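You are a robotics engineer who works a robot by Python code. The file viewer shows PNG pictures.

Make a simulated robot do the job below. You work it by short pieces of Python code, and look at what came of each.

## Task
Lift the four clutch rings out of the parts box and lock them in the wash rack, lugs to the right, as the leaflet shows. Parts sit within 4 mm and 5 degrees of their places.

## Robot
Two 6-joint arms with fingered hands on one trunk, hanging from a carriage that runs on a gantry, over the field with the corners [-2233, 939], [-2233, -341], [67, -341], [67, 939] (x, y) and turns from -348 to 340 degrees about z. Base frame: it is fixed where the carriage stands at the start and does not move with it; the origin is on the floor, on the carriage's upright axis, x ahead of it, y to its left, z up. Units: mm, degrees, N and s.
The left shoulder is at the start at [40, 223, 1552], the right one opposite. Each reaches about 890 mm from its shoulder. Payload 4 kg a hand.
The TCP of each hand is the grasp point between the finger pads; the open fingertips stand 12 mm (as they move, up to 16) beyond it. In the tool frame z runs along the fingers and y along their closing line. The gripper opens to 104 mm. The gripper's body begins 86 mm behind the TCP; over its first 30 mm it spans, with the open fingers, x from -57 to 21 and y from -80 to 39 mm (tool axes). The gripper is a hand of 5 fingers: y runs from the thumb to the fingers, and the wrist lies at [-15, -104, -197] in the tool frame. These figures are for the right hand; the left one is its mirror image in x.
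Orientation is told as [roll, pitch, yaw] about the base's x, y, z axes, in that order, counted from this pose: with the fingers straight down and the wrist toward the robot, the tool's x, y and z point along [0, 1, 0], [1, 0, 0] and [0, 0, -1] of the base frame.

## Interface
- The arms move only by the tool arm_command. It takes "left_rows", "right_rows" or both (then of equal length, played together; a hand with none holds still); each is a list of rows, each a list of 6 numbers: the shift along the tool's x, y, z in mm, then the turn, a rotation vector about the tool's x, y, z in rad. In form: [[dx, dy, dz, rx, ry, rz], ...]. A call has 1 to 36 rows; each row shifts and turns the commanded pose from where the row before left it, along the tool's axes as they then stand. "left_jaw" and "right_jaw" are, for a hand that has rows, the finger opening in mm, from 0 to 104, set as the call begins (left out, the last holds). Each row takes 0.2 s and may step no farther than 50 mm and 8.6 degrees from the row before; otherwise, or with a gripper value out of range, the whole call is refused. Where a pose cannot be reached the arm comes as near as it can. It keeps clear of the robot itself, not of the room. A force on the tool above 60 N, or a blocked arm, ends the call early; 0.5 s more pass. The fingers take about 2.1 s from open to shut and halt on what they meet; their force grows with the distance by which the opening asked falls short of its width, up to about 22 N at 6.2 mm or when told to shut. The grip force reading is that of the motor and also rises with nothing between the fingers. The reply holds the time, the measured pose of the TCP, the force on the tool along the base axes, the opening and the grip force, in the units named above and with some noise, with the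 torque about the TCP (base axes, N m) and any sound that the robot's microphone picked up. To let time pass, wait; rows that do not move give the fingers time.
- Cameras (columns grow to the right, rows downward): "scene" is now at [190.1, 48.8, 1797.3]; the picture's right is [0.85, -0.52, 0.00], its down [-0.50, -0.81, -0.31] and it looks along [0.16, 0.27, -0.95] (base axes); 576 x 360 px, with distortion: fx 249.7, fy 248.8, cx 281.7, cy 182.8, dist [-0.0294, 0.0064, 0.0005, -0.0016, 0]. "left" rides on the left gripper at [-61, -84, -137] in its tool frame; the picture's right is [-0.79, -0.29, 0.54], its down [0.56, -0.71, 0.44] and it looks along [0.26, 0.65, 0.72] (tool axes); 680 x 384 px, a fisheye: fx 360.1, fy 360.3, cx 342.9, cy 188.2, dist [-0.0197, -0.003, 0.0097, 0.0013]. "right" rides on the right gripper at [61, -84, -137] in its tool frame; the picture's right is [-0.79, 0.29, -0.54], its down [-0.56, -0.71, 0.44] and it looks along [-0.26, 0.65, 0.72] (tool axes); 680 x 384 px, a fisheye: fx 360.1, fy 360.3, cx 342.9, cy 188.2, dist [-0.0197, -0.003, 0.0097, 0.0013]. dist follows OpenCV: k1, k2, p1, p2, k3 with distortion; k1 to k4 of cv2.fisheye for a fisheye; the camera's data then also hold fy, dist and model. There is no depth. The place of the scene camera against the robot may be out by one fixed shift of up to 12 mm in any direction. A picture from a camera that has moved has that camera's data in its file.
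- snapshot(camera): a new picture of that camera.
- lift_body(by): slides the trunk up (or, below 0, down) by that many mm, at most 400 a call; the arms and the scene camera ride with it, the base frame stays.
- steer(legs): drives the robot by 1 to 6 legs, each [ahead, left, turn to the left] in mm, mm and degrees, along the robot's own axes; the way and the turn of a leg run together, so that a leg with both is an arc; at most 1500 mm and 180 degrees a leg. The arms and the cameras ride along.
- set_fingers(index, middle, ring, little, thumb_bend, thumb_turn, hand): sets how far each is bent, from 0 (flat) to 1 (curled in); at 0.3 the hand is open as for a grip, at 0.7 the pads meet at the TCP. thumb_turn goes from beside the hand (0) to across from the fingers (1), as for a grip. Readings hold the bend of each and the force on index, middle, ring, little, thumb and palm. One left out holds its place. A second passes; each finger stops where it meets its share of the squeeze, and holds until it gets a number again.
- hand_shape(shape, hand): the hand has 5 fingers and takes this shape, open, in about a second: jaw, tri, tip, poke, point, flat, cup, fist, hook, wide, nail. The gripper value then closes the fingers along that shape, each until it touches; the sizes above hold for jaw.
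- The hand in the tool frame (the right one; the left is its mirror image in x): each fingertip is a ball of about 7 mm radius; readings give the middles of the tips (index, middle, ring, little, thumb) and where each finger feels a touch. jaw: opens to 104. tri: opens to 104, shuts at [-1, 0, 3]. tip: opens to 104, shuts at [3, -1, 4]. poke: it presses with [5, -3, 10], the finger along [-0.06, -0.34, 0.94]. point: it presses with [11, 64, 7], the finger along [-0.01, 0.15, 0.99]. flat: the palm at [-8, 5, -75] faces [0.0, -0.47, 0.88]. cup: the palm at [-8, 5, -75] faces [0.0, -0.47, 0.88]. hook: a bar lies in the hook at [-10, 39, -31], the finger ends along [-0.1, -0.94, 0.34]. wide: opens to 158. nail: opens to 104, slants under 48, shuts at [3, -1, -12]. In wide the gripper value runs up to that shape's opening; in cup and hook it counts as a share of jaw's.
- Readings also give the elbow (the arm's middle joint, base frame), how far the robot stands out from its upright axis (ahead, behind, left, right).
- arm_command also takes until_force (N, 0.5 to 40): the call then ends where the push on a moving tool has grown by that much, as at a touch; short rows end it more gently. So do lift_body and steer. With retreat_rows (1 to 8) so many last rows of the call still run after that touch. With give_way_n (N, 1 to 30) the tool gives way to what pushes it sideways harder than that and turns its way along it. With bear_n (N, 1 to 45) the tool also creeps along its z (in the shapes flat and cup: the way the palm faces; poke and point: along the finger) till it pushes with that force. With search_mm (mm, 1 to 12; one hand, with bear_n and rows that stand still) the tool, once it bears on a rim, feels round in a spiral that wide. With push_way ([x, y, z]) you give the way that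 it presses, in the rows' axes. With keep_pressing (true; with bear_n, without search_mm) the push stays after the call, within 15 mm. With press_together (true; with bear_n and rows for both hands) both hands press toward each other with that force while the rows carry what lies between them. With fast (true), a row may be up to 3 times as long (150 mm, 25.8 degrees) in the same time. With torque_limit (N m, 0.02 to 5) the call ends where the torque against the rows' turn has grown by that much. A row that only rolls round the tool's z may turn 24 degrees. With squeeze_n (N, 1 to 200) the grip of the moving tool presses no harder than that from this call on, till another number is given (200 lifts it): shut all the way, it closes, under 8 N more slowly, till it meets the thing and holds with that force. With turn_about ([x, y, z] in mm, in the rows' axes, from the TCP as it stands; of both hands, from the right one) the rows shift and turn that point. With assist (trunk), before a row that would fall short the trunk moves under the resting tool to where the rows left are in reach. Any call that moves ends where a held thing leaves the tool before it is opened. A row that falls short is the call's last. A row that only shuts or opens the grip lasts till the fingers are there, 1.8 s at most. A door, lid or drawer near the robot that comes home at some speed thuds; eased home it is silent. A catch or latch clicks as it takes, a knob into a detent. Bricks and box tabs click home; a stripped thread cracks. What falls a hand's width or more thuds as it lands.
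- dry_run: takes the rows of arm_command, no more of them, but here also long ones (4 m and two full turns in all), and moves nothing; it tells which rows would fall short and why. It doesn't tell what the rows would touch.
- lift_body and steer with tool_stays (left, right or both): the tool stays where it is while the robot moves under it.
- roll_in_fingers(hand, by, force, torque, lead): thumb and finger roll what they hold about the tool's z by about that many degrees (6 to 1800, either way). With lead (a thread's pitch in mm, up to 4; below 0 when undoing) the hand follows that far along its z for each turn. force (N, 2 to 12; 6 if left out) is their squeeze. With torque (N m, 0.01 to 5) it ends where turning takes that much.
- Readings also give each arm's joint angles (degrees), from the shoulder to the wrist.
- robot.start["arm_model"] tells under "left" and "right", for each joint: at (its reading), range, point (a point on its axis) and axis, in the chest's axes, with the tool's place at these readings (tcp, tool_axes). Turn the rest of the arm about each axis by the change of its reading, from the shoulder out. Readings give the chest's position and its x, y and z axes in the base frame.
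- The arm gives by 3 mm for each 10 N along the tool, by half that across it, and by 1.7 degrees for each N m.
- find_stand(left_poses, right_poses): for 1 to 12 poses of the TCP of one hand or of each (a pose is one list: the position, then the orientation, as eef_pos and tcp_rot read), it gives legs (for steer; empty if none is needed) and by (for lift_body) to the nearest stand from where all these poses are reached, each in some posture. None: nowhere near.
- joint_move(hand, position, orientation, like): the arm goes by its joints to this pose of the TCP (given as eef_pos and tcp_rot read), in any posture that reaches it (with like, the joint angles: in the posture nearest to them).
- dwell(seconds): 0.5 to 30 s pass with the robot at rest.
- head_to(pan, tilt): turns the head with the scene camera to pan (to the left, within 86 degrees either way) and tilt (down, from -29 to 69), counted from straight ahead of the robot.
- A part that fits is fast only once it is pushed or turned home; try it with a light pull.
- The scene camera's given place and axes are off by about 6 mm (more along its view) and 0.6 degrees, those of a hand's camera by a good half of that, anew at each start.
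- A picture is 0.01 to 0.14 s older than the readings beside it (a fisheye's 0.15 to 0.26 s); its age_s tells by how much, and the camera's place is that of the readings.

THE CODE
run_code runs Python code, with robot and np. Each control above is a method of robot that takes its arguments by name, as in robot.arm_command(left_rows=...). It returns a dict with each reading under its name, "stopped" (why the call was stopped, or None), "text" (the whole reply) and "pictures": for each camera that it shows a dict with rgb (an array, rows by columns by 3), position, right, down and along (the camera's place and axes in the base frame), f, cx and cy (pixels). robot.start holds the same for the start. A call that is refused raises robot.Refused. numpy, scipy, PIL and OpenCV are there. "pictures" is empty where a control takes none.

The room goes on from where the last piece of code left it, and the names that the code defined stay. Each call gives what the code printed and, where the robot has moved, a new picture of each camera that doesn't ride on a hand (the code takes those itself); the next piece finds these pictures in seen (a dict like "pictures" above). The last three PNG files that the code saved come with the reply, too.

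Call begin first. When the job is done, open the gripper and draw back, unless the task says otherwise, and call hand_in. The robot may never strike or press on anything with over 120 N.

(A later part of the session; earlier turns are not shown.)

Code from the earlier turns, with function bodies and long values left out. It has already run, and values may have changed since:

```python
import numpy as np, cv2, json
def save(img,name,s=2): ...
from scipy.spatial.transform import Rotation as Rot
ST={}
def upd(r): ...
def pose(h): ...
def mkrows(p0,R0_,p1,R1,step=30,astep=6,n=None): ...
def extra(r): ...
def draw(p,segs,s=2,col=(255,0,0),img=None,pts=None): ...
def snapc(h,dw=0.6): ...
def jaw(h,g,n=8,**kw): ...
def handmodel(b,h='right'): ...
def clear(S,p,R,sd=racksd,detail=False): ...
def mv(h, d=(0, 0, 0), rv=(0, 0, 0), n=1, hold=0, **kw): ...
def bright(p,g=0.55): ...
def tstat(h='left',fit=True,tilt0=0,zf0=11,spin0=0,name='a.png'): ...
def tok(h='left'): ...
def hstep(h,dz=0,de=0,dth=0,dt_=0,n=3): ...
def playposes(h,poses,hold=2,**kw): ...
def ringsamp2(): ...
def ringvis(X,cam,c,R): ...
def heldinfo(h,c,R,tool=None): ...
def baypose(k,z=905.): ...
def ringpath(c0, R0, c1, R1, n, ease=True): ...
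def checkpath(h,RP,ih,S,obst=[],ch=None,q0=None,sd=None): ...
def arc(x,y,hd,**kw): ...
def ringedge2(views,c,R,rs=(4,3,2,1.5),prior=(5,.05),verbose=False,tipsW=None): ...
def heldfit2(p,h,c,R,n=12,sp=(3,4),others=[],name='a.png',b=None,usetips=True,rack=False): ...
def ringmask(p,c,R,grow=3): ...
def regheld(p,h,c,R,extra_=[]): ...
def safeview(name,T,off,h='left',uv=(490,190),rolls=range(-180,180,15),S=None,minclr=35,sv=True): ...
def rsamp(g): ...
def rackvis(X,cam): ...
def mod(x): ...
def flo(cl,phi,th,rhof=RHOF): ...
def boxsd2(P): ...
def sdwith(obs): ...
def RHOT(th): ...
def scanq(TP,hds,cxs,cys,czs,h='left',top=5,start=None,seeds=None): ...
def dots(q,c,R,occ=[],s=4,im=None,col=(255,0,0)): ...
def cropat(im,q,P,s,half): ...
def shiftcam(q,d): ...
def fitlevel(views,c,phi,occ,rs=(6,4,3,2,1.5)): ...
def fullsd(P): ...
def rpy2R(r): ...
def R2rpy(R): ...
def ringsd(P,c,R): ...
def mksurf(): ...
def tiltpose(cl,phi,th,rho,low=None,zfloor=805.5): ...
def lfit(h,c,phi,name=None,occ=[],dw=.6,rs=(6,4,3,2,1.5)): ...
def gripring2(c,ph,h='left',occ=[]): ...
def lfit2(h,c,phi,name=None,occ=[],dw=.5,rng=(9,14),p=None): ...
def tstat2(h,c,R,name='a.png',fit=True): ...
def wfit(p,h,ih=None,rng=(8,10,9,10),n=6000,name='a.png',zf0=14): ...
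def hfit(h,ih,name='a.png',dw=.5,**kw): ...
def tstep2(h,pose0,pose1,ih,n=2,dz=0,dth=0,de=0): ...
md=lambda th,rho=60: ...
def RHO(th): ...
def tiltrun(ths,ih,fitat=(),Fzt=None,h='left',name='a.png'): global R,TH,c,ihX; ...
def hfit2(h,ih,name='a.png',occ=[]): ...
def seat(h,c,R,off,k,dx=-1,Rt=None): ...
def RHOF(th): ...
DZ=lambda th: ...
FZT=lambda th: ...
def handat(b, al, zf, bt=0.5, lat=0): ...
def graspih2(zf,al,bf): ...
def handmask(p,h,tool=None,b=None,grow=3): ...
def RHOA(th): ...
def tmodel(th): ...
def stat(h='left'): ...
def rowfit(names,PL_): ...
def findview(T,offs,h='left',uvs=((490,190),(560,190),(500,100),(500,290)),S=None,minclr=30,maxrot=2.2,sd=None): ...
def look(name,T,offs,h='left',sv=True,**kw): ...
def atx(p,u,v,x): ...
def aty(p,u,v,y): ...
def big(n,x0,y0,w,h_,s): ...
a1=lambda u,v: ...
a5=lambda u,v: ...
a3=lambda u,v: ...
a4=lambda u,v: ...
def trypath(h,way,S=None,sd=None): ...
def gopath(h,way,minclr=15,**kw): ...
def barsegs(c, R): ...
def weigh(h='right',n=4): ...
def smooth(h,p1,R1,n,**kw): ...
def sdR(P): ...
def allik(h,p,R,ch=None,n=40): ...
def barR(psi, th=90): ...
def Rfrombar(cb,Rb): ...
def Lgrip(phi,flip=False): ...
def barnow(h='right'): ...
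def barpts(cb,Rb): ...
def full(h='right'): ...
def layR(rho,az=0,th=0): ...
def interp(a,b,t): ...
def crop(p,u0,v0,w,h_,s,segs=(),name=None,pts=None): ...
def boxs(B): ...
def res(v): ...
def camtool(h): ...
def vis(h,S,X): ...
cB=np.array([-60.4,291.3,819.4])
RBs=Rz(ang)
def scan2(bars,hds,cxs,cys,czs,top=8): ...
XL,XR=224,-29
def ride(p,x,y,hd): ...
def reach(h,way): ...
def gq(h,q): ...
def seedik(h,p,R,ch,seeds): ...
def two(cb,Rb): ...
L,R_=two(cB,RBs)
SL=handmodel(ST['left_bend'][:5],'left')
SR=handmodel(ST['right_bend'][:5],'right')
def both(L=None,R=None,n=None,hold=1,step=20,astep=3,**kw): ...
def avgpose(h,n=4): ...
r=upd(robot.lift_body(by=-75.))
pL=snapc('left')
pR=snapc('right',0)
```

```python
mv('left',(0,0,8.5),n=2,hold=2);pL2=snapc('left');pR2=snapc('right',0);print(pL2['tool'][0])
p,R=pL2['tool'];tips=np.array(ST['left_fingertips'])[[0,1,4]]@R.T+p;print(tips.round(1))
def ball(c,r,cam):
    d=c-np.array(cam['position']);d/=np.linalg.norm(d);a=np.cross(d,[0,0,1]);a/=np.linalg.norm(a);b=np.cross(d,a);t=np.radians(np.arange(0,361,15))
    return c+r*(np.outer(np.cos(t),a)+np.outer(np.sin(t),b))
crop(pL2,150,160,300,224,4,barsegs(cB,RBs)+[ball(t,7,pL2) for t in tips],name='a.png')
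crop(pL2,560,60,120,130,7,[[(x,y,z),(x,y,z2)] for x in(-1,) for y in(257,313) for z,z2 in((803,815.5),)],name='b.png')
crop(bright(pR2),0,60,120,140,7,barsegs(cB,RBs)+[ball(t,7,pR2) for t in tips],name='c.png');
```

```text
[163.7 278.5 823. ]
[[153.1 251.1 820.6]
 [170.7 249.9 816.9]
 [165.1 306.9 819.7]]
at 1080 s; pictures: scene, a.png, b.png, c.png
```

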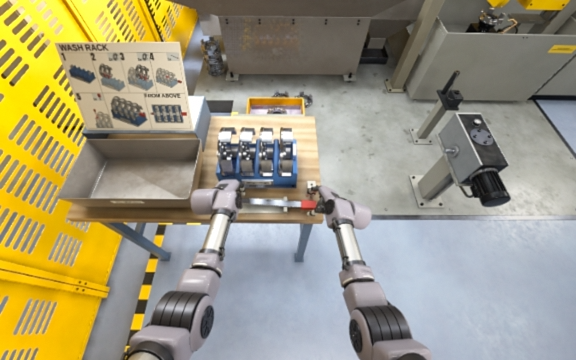

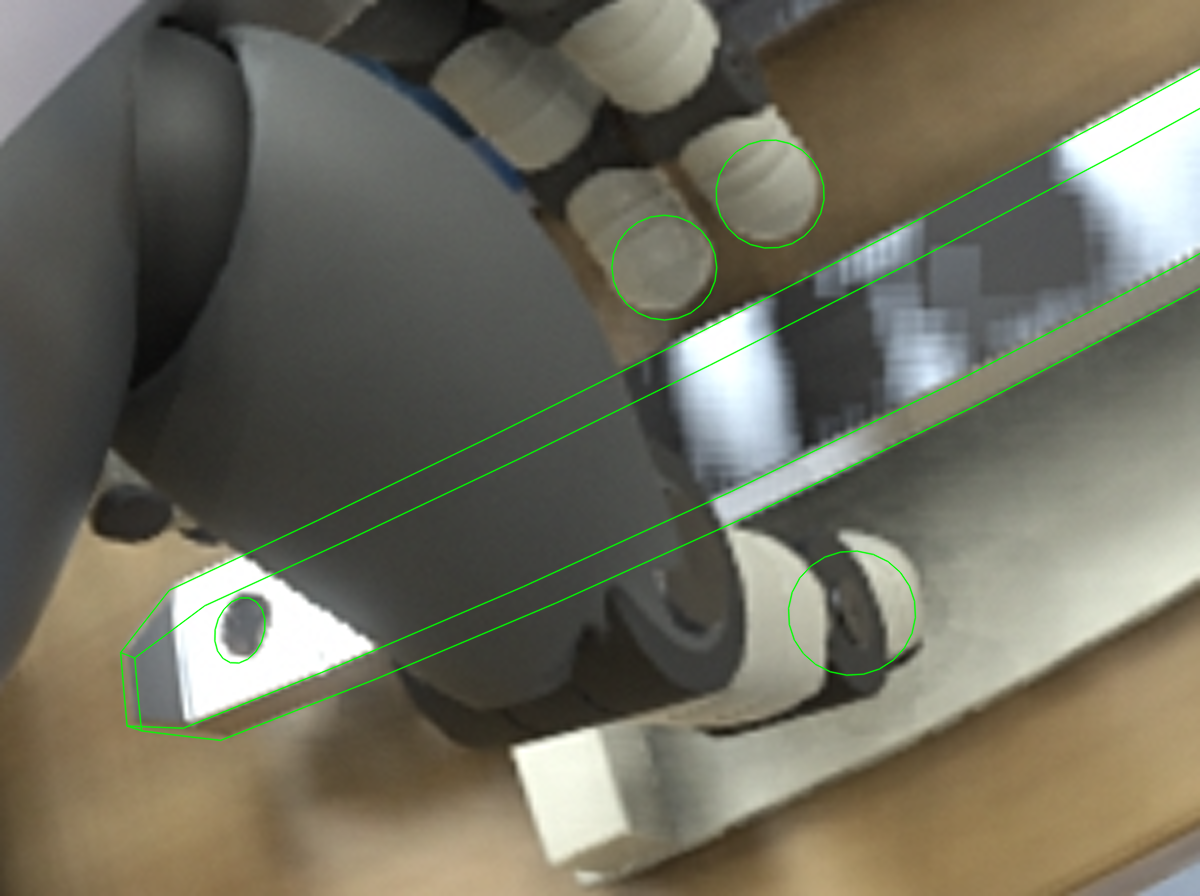

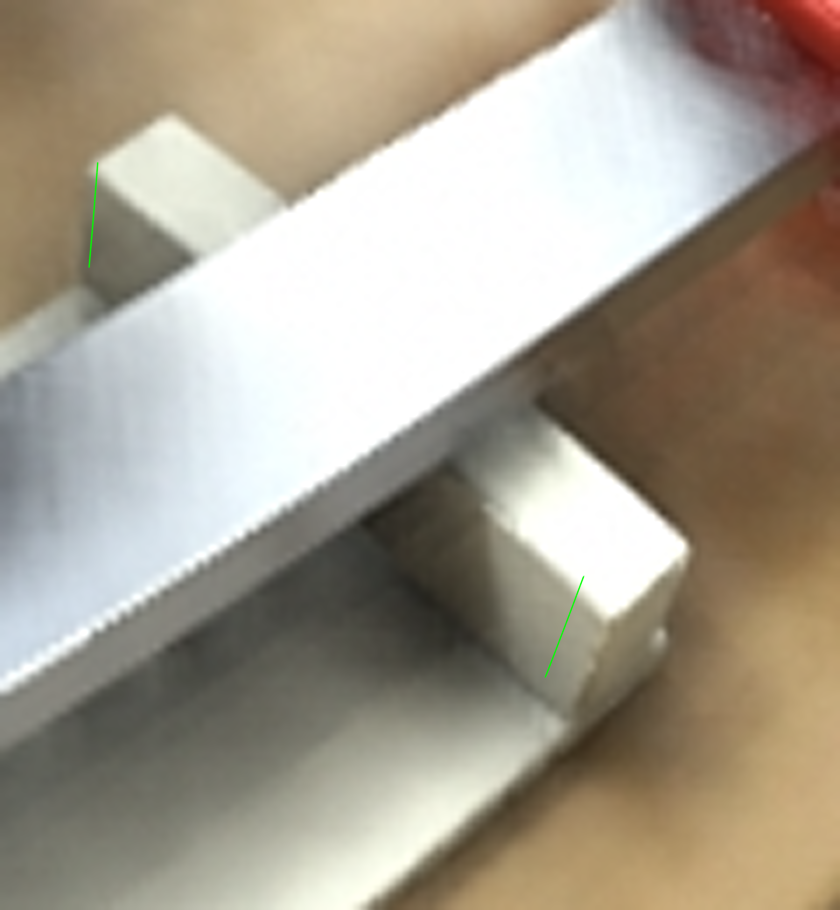

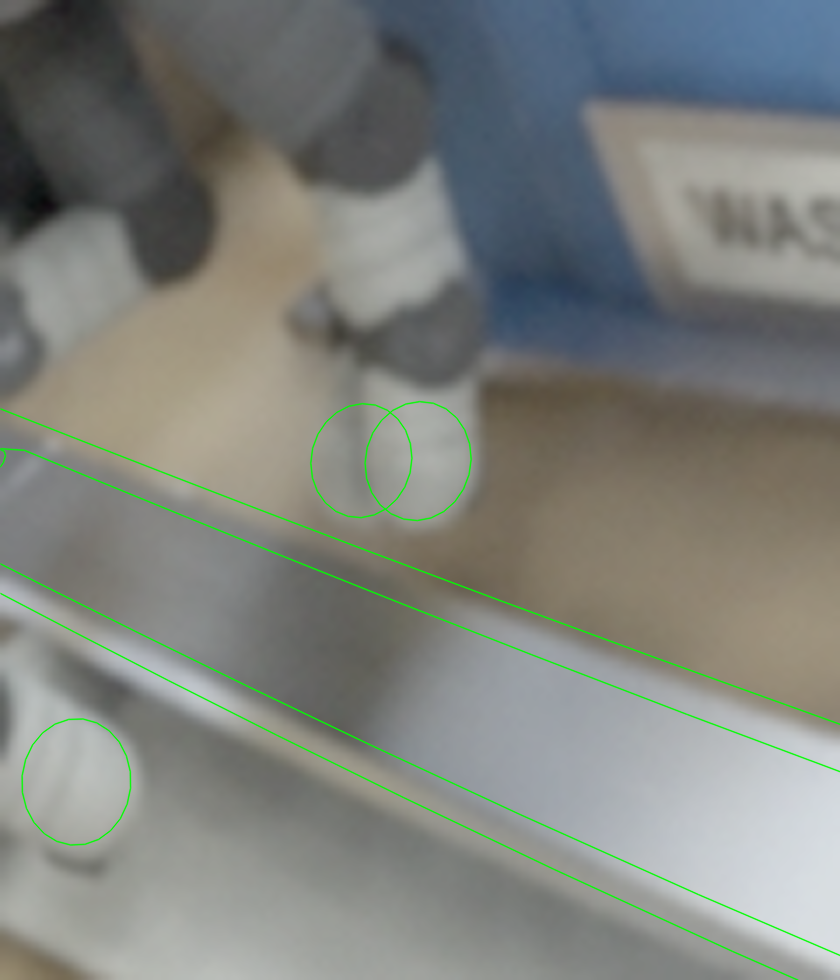

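```python
mv('left',(0,-.8,-.5),n=1)
jaw('right',0,n=7,squeeze_n=200);full('right')
jaw('left',0,n=7,squeeze_n=14);full('left')
pL0=snapc('left');pR0=snapc('right',0)
r=upd(robot.lift_body(by=12.));print(r['stopped'])
pL1=snapc('left');pR1=snapc('right',0);full('left');full('right')
upd(robot.dwell(seconds=12))
pL2=snapc('left',0);pR2=snapc('right',0);full('left');full('right')
save(np.vstack([p['rgb'][180:384,140:460] for p in(pL0,pL1,pL2)]),'a.png',2);save(np.vstack([bright(p)['rgb'][150:354,140:460] for p in(pR0,pR1,pR2)]),'b.png',2)
```

```text
{'eef_pos': [-93.1, 291.8, 823.7], 'tcp_rot': [31.1, 0.1, -93.4], 'contact_force': [0.7, 1.0, -0.5], 'moment': [0.01, 0.0, -0.01], 'finger_gap': 20.1, 'bend': [0.62, 0.62, 1.0, 1.0, 0.59, 1.0], 'finger forces': [11.7, 10.6, 0.0, 0.0, 23.0, 0.0], 'joint angles': [28.5, -7.0, 0.0, 49.3, 24.8, -38.7, 1.2], 'touch': [[7.5, 12.9, 4.3], [-9.6, 12.8, 3.8], None, None, [-0.8, -18.3, 3.0]]}
{'eef_pos': [164.1, 276.1, 822.5], 'tcp_rot': [-10.0, 0.0, -93.7], 'contact_force': [0.0, -0.1, -0.2], 'moment': [0.0, 0.01, -0.03], 'finger_gap': 16.0, 'bend': [0.66, 0.66, 1.0, 1.0, 0.61, 1.0], 'finger forces': [6.2, 6.5, 0.0, 0.0, 12.6, 0.0], 'joint angles': [33.3, -7.0, 0.0, 43.3, 5.2, -39.8, -1.3], 'touch': [[-6.7, 8.1, 4.4], [10.0, 7.9, 2.9], None, None, [0.0, -13.3, 2.5]]}
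None
{'eef_pos': [163.6, 277.4, 834.7], 'tcp_rot': [-10.0, 0.0, -93.7], 'contact_force': [-1.2, -0.8, -2.3], 'moment': [-0.01, 0.0, 0.01], 'finger_gap': 16.0, 'bend': [0.66, 0.66, 1.0, 1.0, 0.61, 1.0], 'finger forces': [6.2, 6.4, 0.0, 0.0, 12.5, 0.0], 'joint angles': [33.1, -7.1, 0.0, 44.0, 5.0, -40.3, -1.2], 'touch': [[-7.2, 7.4, 4.1], [10.2, 8.0, 3.9], None, None, [-0.1, -13.8, 2.6]]}
{'eef_pos': [-92.8, 292.5, 835.6], 'tcp_rot': [31.1, 0.0, -93.4], 'contact_force': [1.0, -0.3, -2.0], 'moment': [-0.02, -0.01, 0.05], 'finger_gap': 20.3, 'bend': [0.62, 0.62, 1.0, 1.0, 0.59, 1.0], 'finger forces': [12.0, 10.9, 0.0, 0.0, 23.0, 0.0], 'joint angles': [28.3, -6.9, 0.0, 50.1, 24.6, -39.3, 1.5], 'touch': [[7.3, 13.2, 4.1], [-10.4, 13.7, 4.0], None, None, [0.0, -18.7, 2.9]]}
{'eef_pos': [163.9, 277.5, 834.5], 'tcp_rot': [-10.0, 0.0, -93.8], 'contact_force': [1.0, -0.5, -2.6], 'moment': [-0.02, -0.01, -0.04], 'finger_gap': 15.9, 'bend': [0.66, 0.66, 1.0, 1.0, 0.61, 1.0], 'finger forces': [6.1, 7.1, 0.1, 0.0, 12.8, 0.1], 'joint angles': [33.1, -7.1, 0.0, 43.9, 5.1, -40.3, -1.3], 'touch': [[-7.2, 7.7, 3.6], [9.8, 8.1, 3.4], None, None, [0.6, -13.4, 2.8]]}
{'eef_pos': [-92.6, 292.5, 835.6], 'tcp_rot': [31.1, -0.5, -93.7], 'contact_force': [-0.2, -0.4, -2.5], 'moment': [-0.02, 0.01, 0.12], 'finger_gap': 20.4, 'bend': [0.62, 0.62, 1.0, 1.0, 0.59, 1.0], 'finger forces': [12.2, 10.8, 0.0, 0.0, 23.1, 0.0], 'joint angles': [27.9, -7.0, 0.0, 50.5, 24.5, -38.8, 1.5], 'touch': [[7.7, 13.2, 3.5], [-10.4, 13.2, 3.6], None, None, [-0.1, -18.6, 3.0]]}
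at 1101 s; pictures: scene, a.png, b.png
```

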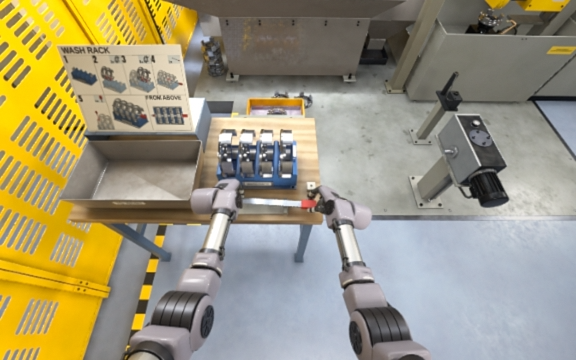

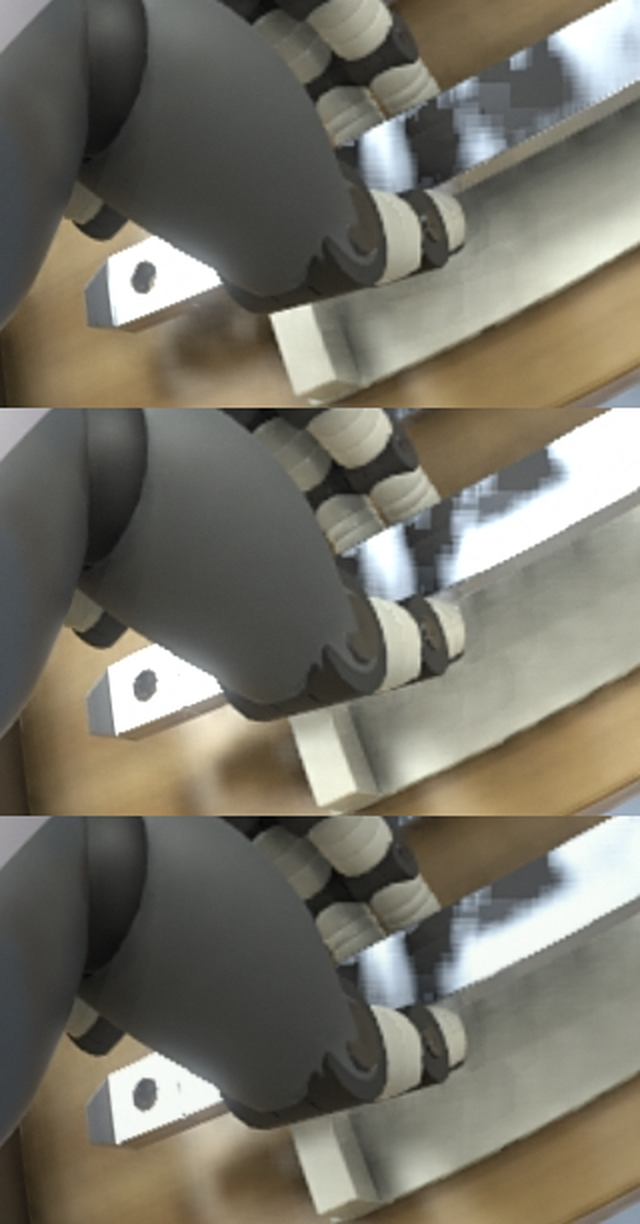

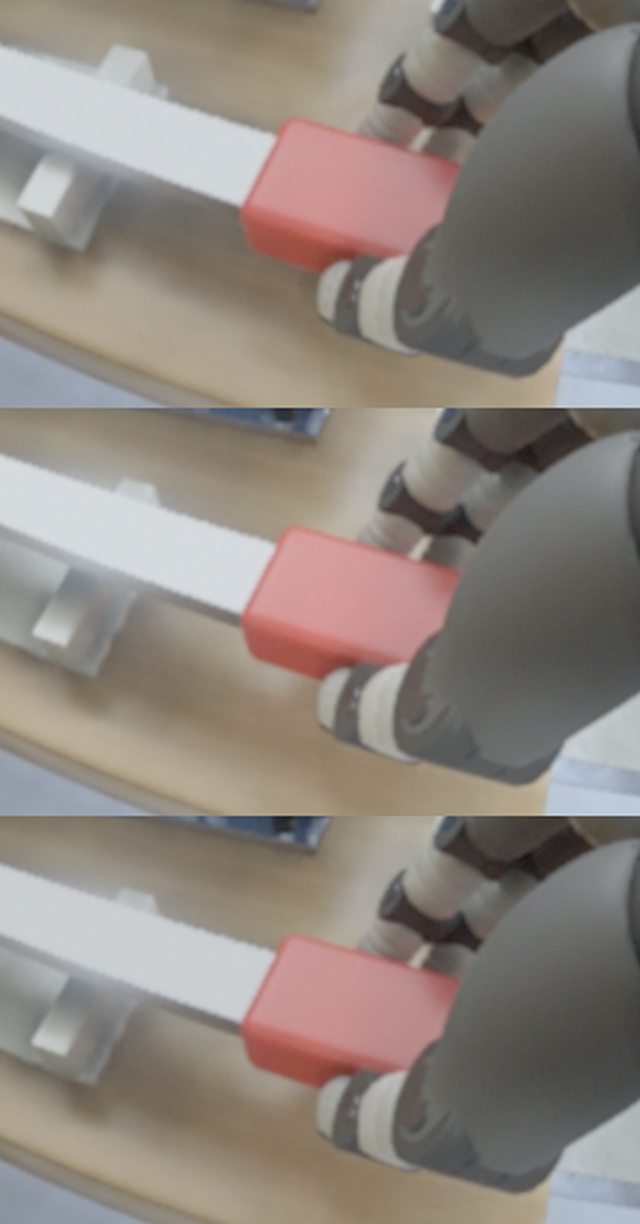

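```python
def inframe(tool,c,R): return ((c-tool[0])@tool[1],tool[1].T@R)
TL=inframe(pL0['tool'],cB,RBs);TB=inframe(pR0['tool'],cB,RBs)
def rigid(d=(0,0,0),rv=(0,0,0),piv=None,n=4,hold=1,hands=('left','right'),sm=False,**kw):
    a={};d=np.array(d,float);rv=np.radians(rv);piv=np.zeros(3) if piv is None else np.array(piv,float)
    for h in hands:
        p0,R0_=pose(h);pp,RR=p0,R0_;rows=[]
        for t in np.linspace(0,1,n+1)[1:]:
            s=t*t*(3-2*t) if sm else t;Q=Rot.from_rotvec(rv*s).as_matrix();p1=piv+Q@(p0-piv)+d*s;R1=Q@R0_
            rows+=mkrows(pp,RR,p1,R1,n=1);pp,RR=p1,R1
        a[h+'_rows']=rows+[[0.]*6]*hold
    r=upd(robot.arm_command(**a,**kw));x=extra(r)
    if x or r['stopped']: print(x,r['stopped'])
    return r
def bar2():
    p,R=pose('left');a=p+R@TL[0]+R@TL[1]@[XL,0,0];p,R=pose('right');b=p+R@TB[0]+R@TB[1]@[XR,0,0]
    x=(a-b)/np.linalg.norm(a-b);z=(R@TB[1])[:,2];z=z-x*(x@z);z/=np.linalg.norm(z);return a-x*XL,np.c_[x,np.cross(z,x),z]
def f2(): 
    for h in('left','right'): print(h,ST[h+'_eef_pos'],ST[h+'_contact_force'],ST[h+'_finger forces'],ST[h+'_finger_gap'],ST[h+'_joint angles'])
r=upd(robot.lift_body(by=76.));print(r['stopped'])
cb,Rb=bar2();rigid(rv=(0,0,-np.degrees(np.arctan2(Rb[1,0],Rb[0,0]))),piv=cb+Rb@[100,0,0],n=6,sm=True)
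upd(robot.dwell(seconds=.6));f2();cb,Rb=bar2();print(cb,Rb.round(3))
pL=snapc('left',0);pR=snapc('right',0)
save(draw(pL,barsegs(cb,Rb),2),'l.png',1);save(draw(bright(pR),barsegs(cb,Rb),2),'r.png',1)
SL=handmodel(ST['left_bend'][:5],'left');SR=handmodel(ST['right_bend'][:5],'right')
for d in([0,0,0],[-150,0,0],[-345,0,0],[-345,-80,0],[-345,118.5-cb[1],0]):
    print(d,fullsd(barpts(cb+d,Rb)).min().round(),clear(SL,pose('left')[0]+d,pose('left')[1],fullsd).round(),clear(SR,pose('right')[0]+d,pose('right')[1],fullsd).round())
```

```text
None
left [164.3, 283.4, 911.2] [0.4, 0.2, -1.9] [6.0, 7.1, 0.1, 0.0, 12.9, 0.0] 15.9 [30.3, -8.0, 0.0, 47.3, 0.2, -40.3, 5.0]
right [-93.8, 283.7, 911.8] [-0.9, 0.5, -2.8] [12.2, 10.7, 0.0, 0.0, 23.0, 0.0] 20.4 [32.1, -5.9, 0.0, 44.3, 29.9, -39.0, -5.2]
[-60.72 285.22 907.63] [[ 1.    0.   -0.  ]
 [-0.    1.    0.01]
 [ 0.   -0.01  1.  ]]
[0, 0, 0] 50.0 32.0 73.0
[-150, 0, 0] 66.0 33.0 96.0
[-345, 0, 0] 81.0 99.0 96.0
[-345, -80, 0] 35.0 90.0 96.0
[-345, np.float64(-166.7204455341), 0] 33.0 84.0 96.0
at 1104 s; pictures: scene, l.png, r.png
```

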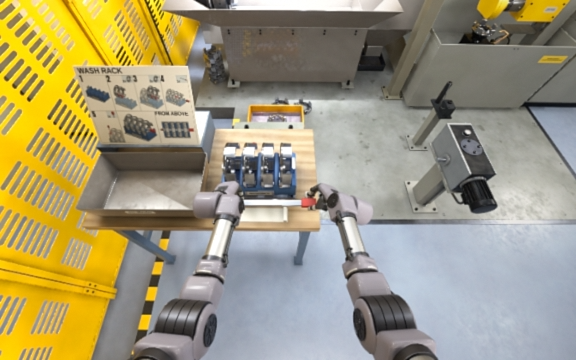

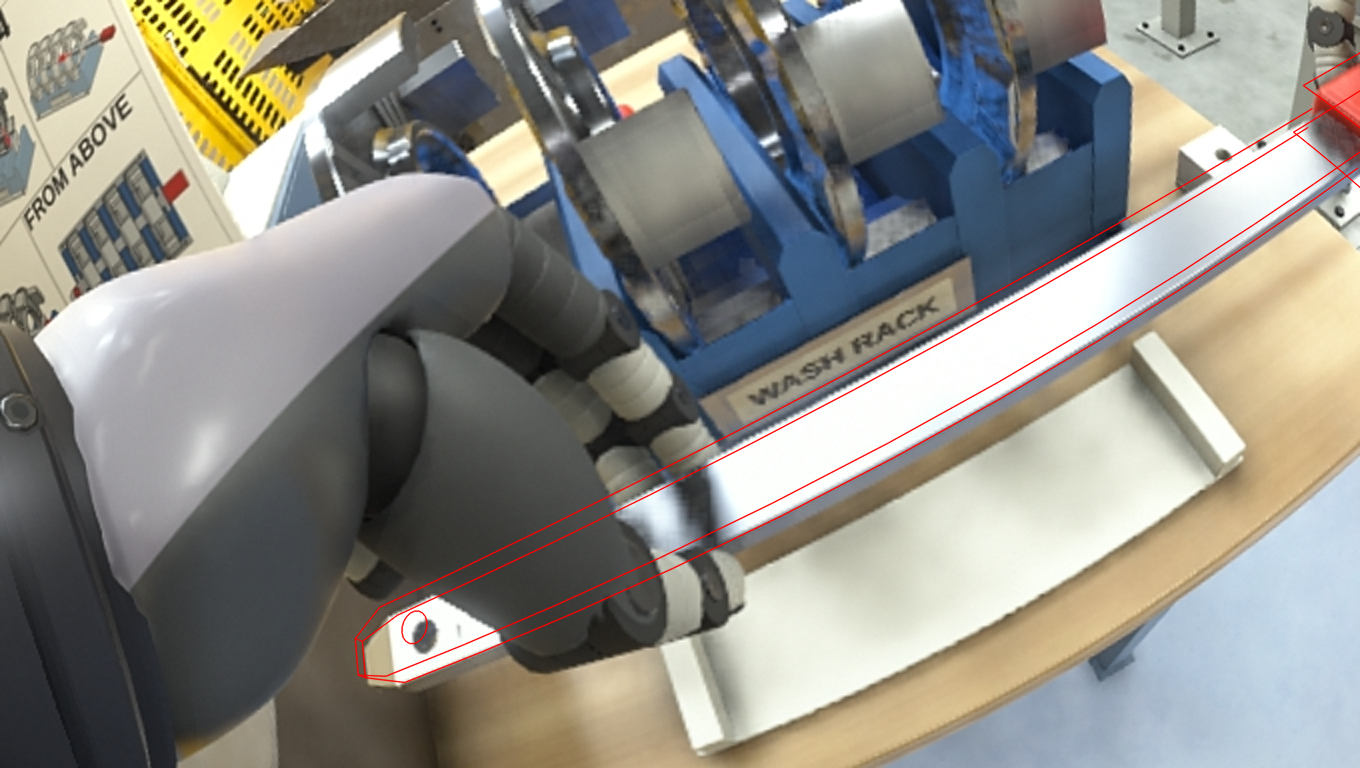

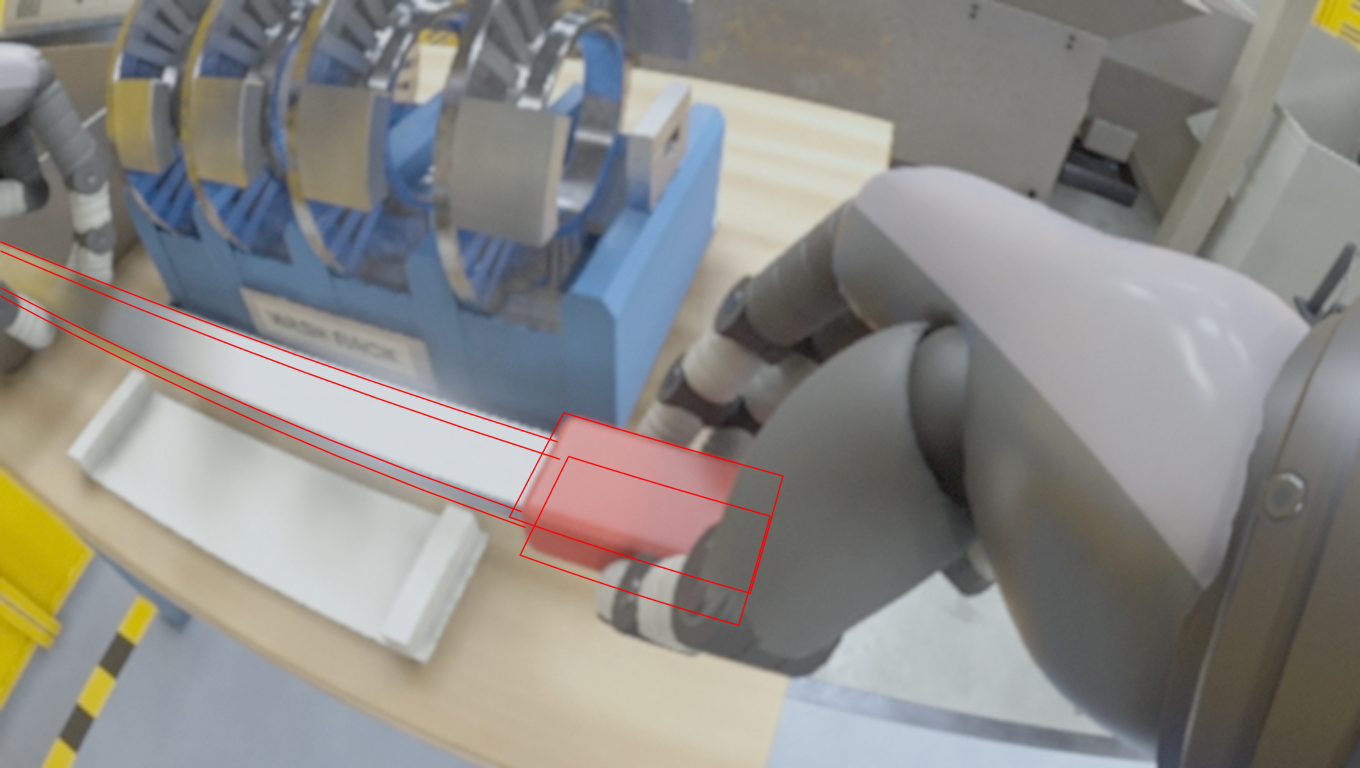

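```python
pLa=pL
x0,y0,h0=ST['robot x, y, heading'];print(x0,y0,h0,ST['clock'])
arc(x0-348,y0,h0,until_force=12)
f2();pL=snapc('left');print(bar2()[0])
save(np.vstack([p['rgb'][180:384,140:460] for p in(pLa,pL)]),'a.png',2.5)
```

```text
10.3 925.4 -90.1 1104.2
[] None [-341.0, 924.8, -89.8] 1111.5
left [-180.4, 282.5, 910.6] [-0.3, -1.1, -2.8] [6.1, 7.1, 0.1, 0.1, 12.9, 0.1] 15.7 [30.4, -7.9, 0.0, 47.1, 0.3, -40.1, 5.0]
right [-437.6, 282.2, 911.7] [0.5, 0.8, -2.5] [12.2, 10.4, 0.1, 0.0, 22.7, 0.1] 19.7 [32.1, -5.9, 0.0, 44.3, 29.9, -39.0, -5.2]
[-405.12  283.71  907.48]
at 1112 s; pictures: scene, a.png
```

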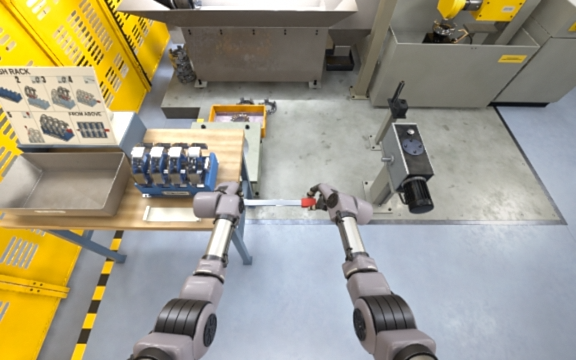

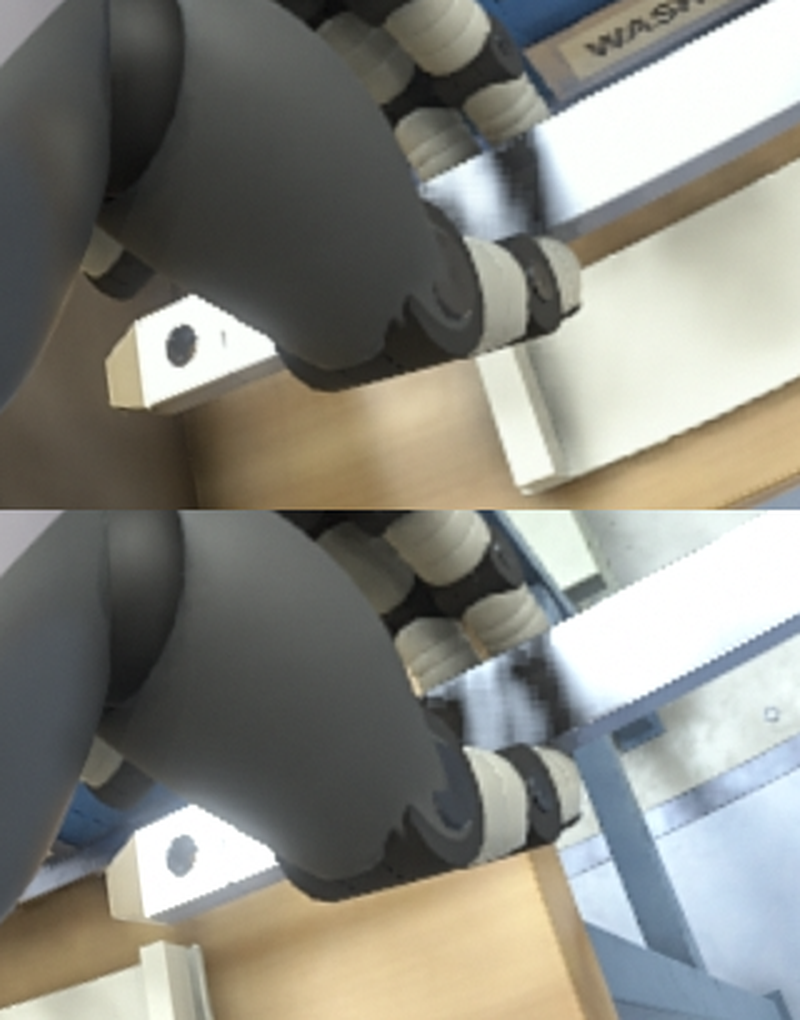

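```python
x0,y0,h0=ST['robot x, y, heading']
arc(x0+8,y0-166,-90,until_force=10)
pL=snapc('left');pR=snapc('right',0);f2();cb,Rb=bar2();print(cb,Rb.round(3),cb+Rb@[332.3,0,0])
def slotsegs(x,zs=(902.7,912),ys=(107.2,129.9)):
    return [[(x,ys[0],zs[0]),(x,ys[1],zs[0]),(x,ys[1],zs[1]),(x,ys[0],zs[1]),(x,ys[0],zs[0])],[(x,93,887),(x,93,922.5),(x,144,922.5),(x,144,887)]]
crop(pL,110,270,160,114,7,barsegs(cb,Rb)+slotsegs(-41.6),name='a.png');crop(pL,110,270,160,114,7,name='b.png');save(bright(pR)['rgb'],'r.png',2)
```

```text
[] None [-330.9, 756.6, -90.1] 1116.1
left [-174.6, 117.0, 911.1] [0.3, -0.3, -1.3] [6.2, 7.0, 0.0, 0.0, 12.8, 0.1] 15.7 [30.4, -7.9, 0.0, 47.1, 0.3, -40.1, 5.0]
right [-432.3, 117.9, 911.2] [-0.1, 0.1, -2.3] [12.1, 10.4, 0.0, 0.0, 22.8, 0.0] 19.8 [32.1, -5.9, 0.0, 44.3, 29.9, -39.0, -5.2]
[-399.61  119.35  907.09] [[ 1.    0.01 -0.  ]
 [-0.01  1.    0.01]
 [ 0.   -0.01  1.  ]] [-67.32 117.84 908.44]
at 1117 s; pictures: scene, a.png, b.png, r.png
```

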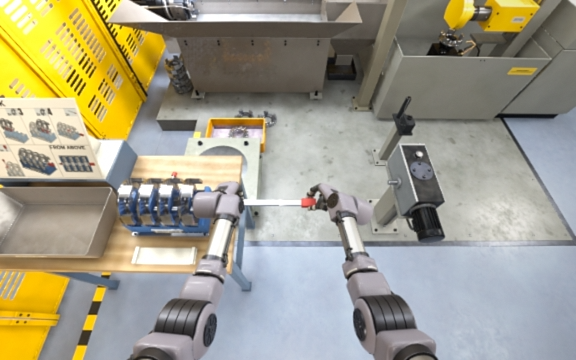

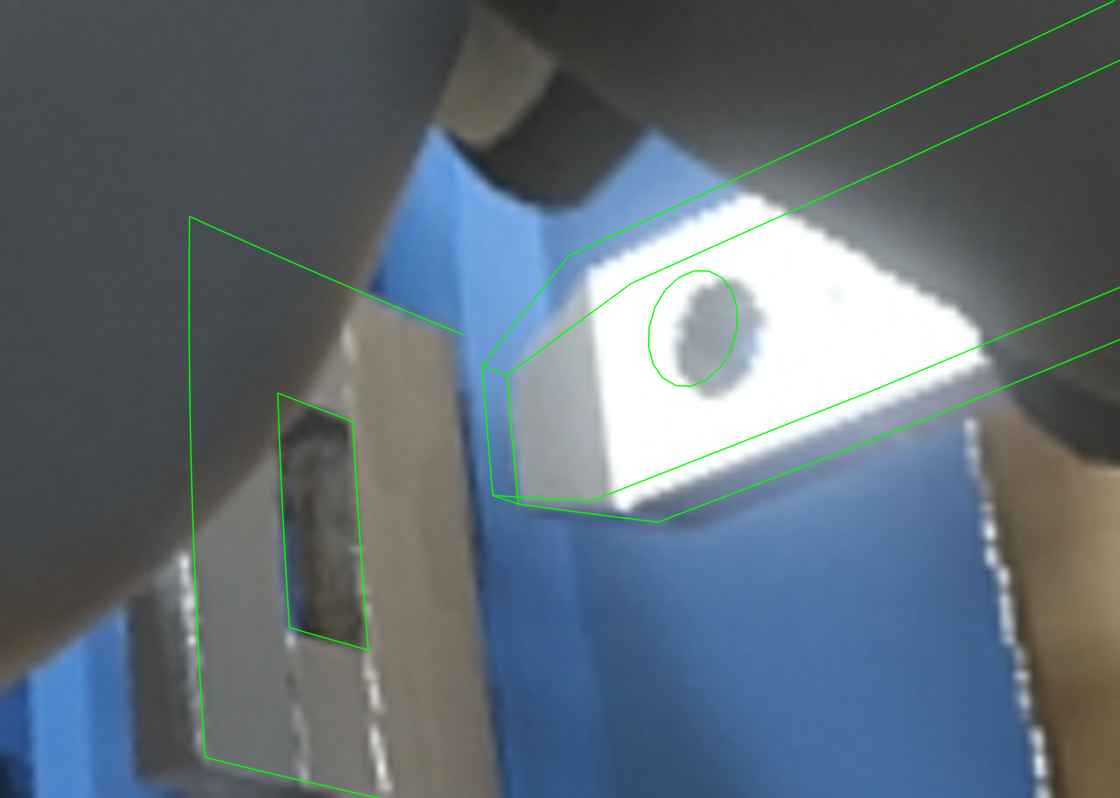

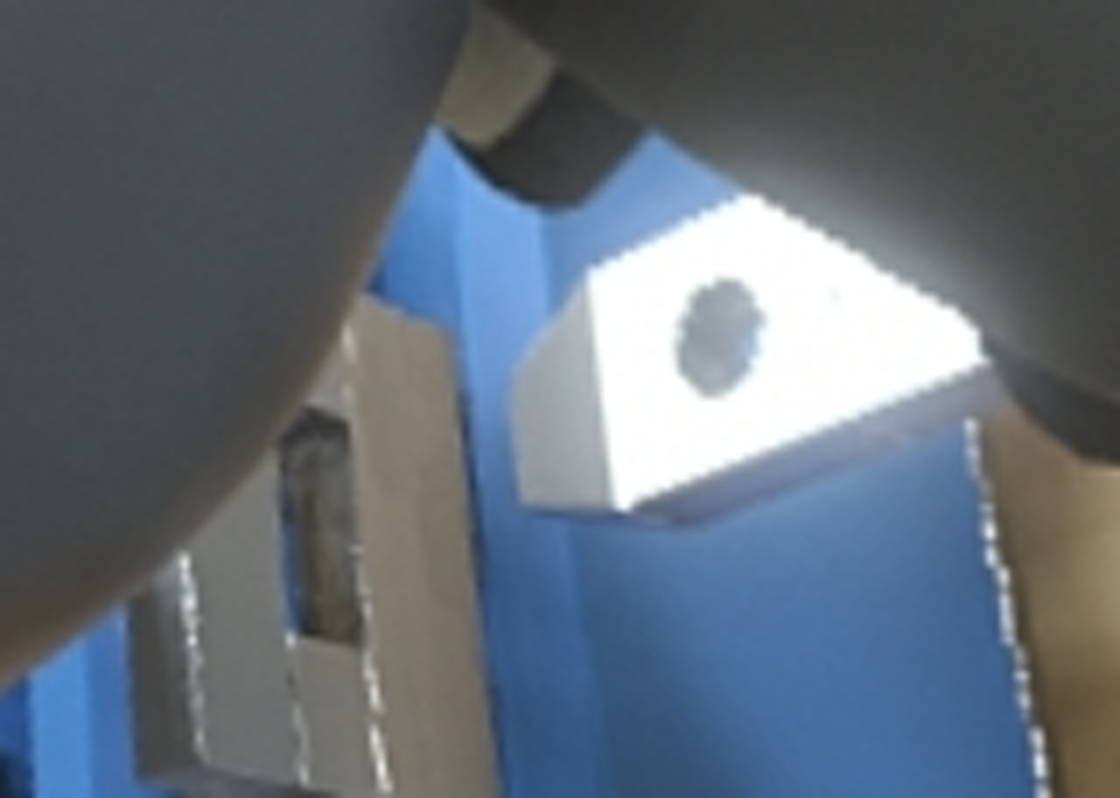

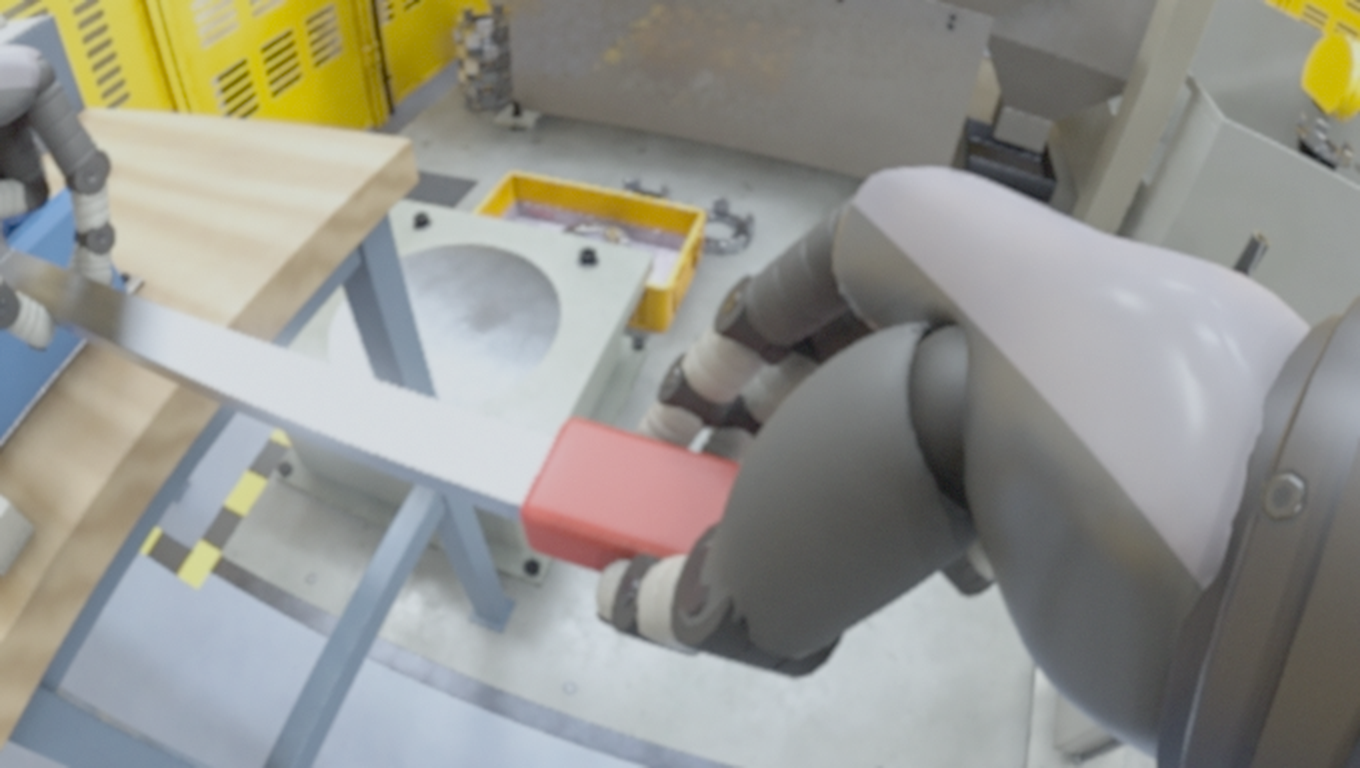

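```python
for dx in(26,45,56,64):
    print(dx,clear(SL,pose('left')[0]+[dx,0,0],pose('left')[1],fullsd,True),reach('right',[(pose('right')[0]+[dx,0,0],pose('right')[1])])[0],reach('left',[(pose('left')[0]+[dx,0,0],pose('left')[1])])[0])
mv('left',(0,0,.8),n=1)
rigid((21,0,0),n=5,until_force=4)
pL=snapc('left');f2();cb,Rb=bar2();print(cb+Rb@[332.3,0,0])
crop(pL,110,270,160,114,7,barsegs(cb,Rb)+slotsegs(-41.6),name='a.png');crop(pL,110,270,160,114,7,name='b.png');
```

```text
26 {'index': 101.3, 'middle': 86.4, 'ring': 68.2, 'little': 51.8, 'thumb': 98.0, 'palm': 52.1, 'wrist': 69.8} True True
45 {'index': 84.9, 'middle': 67.7, 'ring': 49.8, 'little': 32.8, 'thumb': 79.9, 'palm': 33.1, 'wrist': 55.3} True True
56 {'index': 74.0, 'middle': 57.0, 'ring': 38.8, 'little': 21.8, 'thumb': 69.6, 'palm': 22.1, 'wrist': 47.8} True True
64 {'index': 66.0, 'middle': 49.1, 'ring': 30.9, 'little': 13.8, 'thumb': 61.6, 'palm': 14.1, 'wrist': 42.8} True True
left [-154.1, 117.0, 911.3] [-1.3, -0.2, -1.9] [6.0, 7.1, 0.0, 0.1, 13.1, 0.1] 15.7 [30.2, -5.8, 0.0, 48.1, 3.4, -41.0, 2.9]
right [-409.9, 118.8, 910.9] [-0.2, 0.0, -2.4] [11.8, 10.2, 0.1, 0.0, 22.1, 0.0] 19.7 [32.3, -8.0, 0.0, 43.3, 27.1, -37.5, -3.5]
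[-46.82 117.45 908.86]
at 1119 s; pictures: scene, a.png, b.png
```

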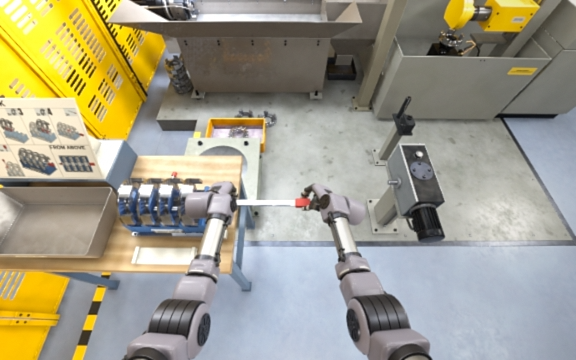

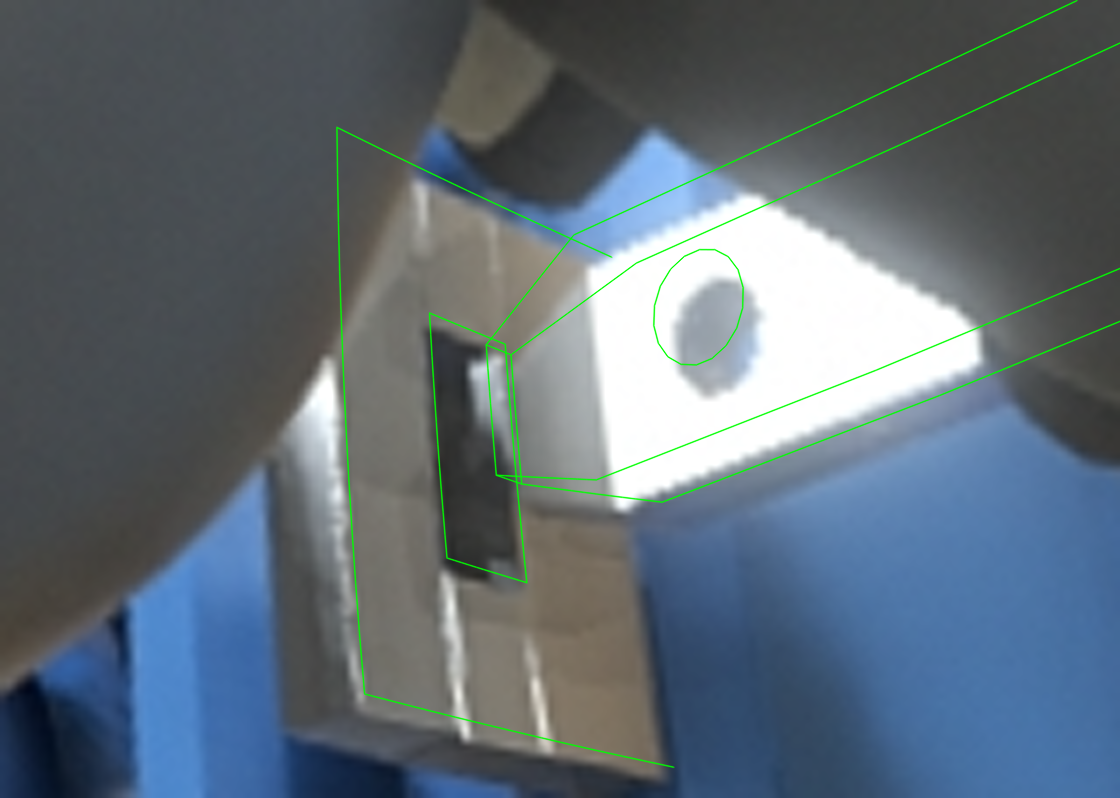

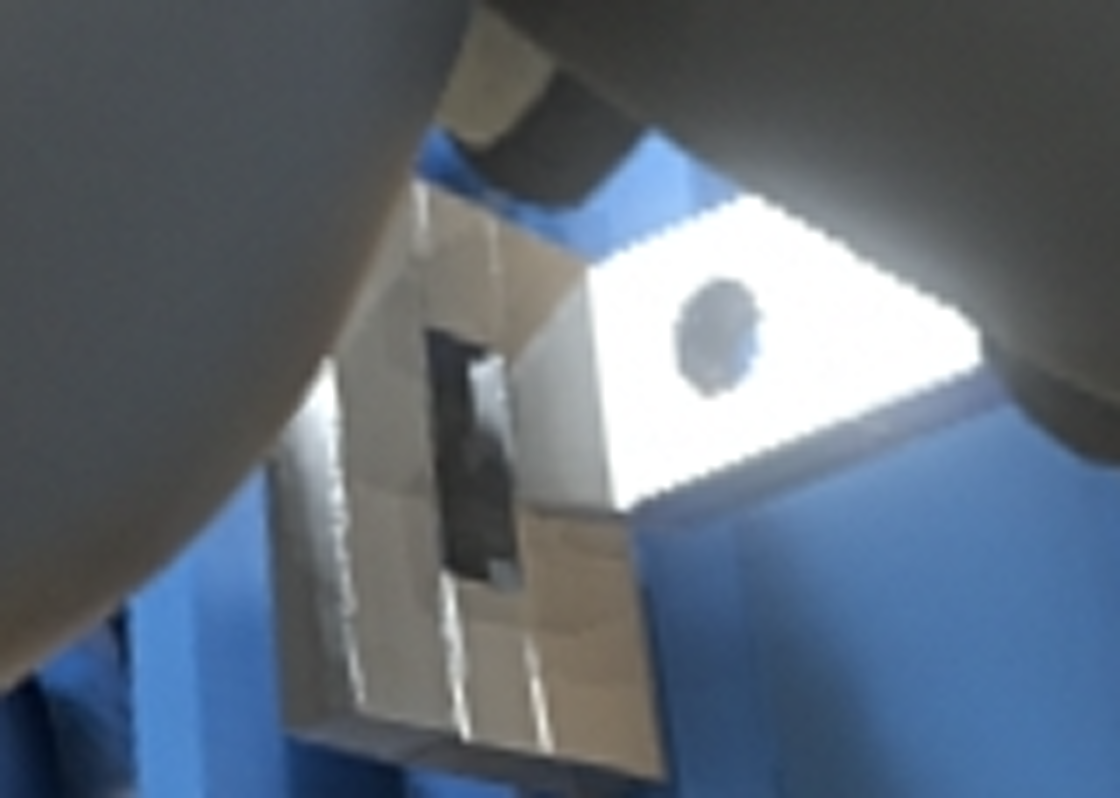

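```python
rigid((0,.6,1.9),n=1,hold=2)
rigid((12,0,0),n=6,until_force=4);pL=snapc('left');f2();a=crop(pL,110,270,160,114,5)
if not ST['stopped']:
    rigid((12,0,0),n=6,until_force=4)
pL=snapc('left');f2();cb,Rb=bar2();print(cb+Rb@[332.3,0,0],ST['left_mean force'],ST['right_mean force'])
save(np.vstack([a,crop(pL,110,270,160,114,5)]),'a.png',1)
```

```text
left [-140.8, 118.0, 913.1] [0.5, 0.6, -3.6] [6.1, 6.0, 0.0, 0.1, 12.6, 0.0] 15.4 [30.1, -4.7, 0.0, 49.1, 5.1, -41.9, 1.8]
right [-398.5, 118.7, 913.2] [-0.2, 0.1, -1.9] [12.5, 10.4, 0.0, 0.0, 22.8, 0.0] 20.1 [32.1, -9.2, 0.0, 43.4, 25.2, -37.1, -2.3]
left [-129.9, 117.4, 911.9] [-0.9, 0.2, -6.0] [5.9, 7.0, 0.0, 0.0, 12.3, 0.0] 14.7 [30.2, -3.4, 0.0, 49.1, 6.9, -42.0, 0.6]
right [-387.6, 119.4, 913.6] [1.6, 0.2, -1.9] [11.8, 10.1, 0.0, 0.0, 22.0, 0.0] 19.7 [32.5, -10.4, 0.0, 42.5, 23.7, -36.3, -1.3]
[-22.62 117.77 908.55] [-1.21, -0.92, -5.18] [1.3, -0.11, -1.75]
at 1125 s; pictures: scene, a.png
```

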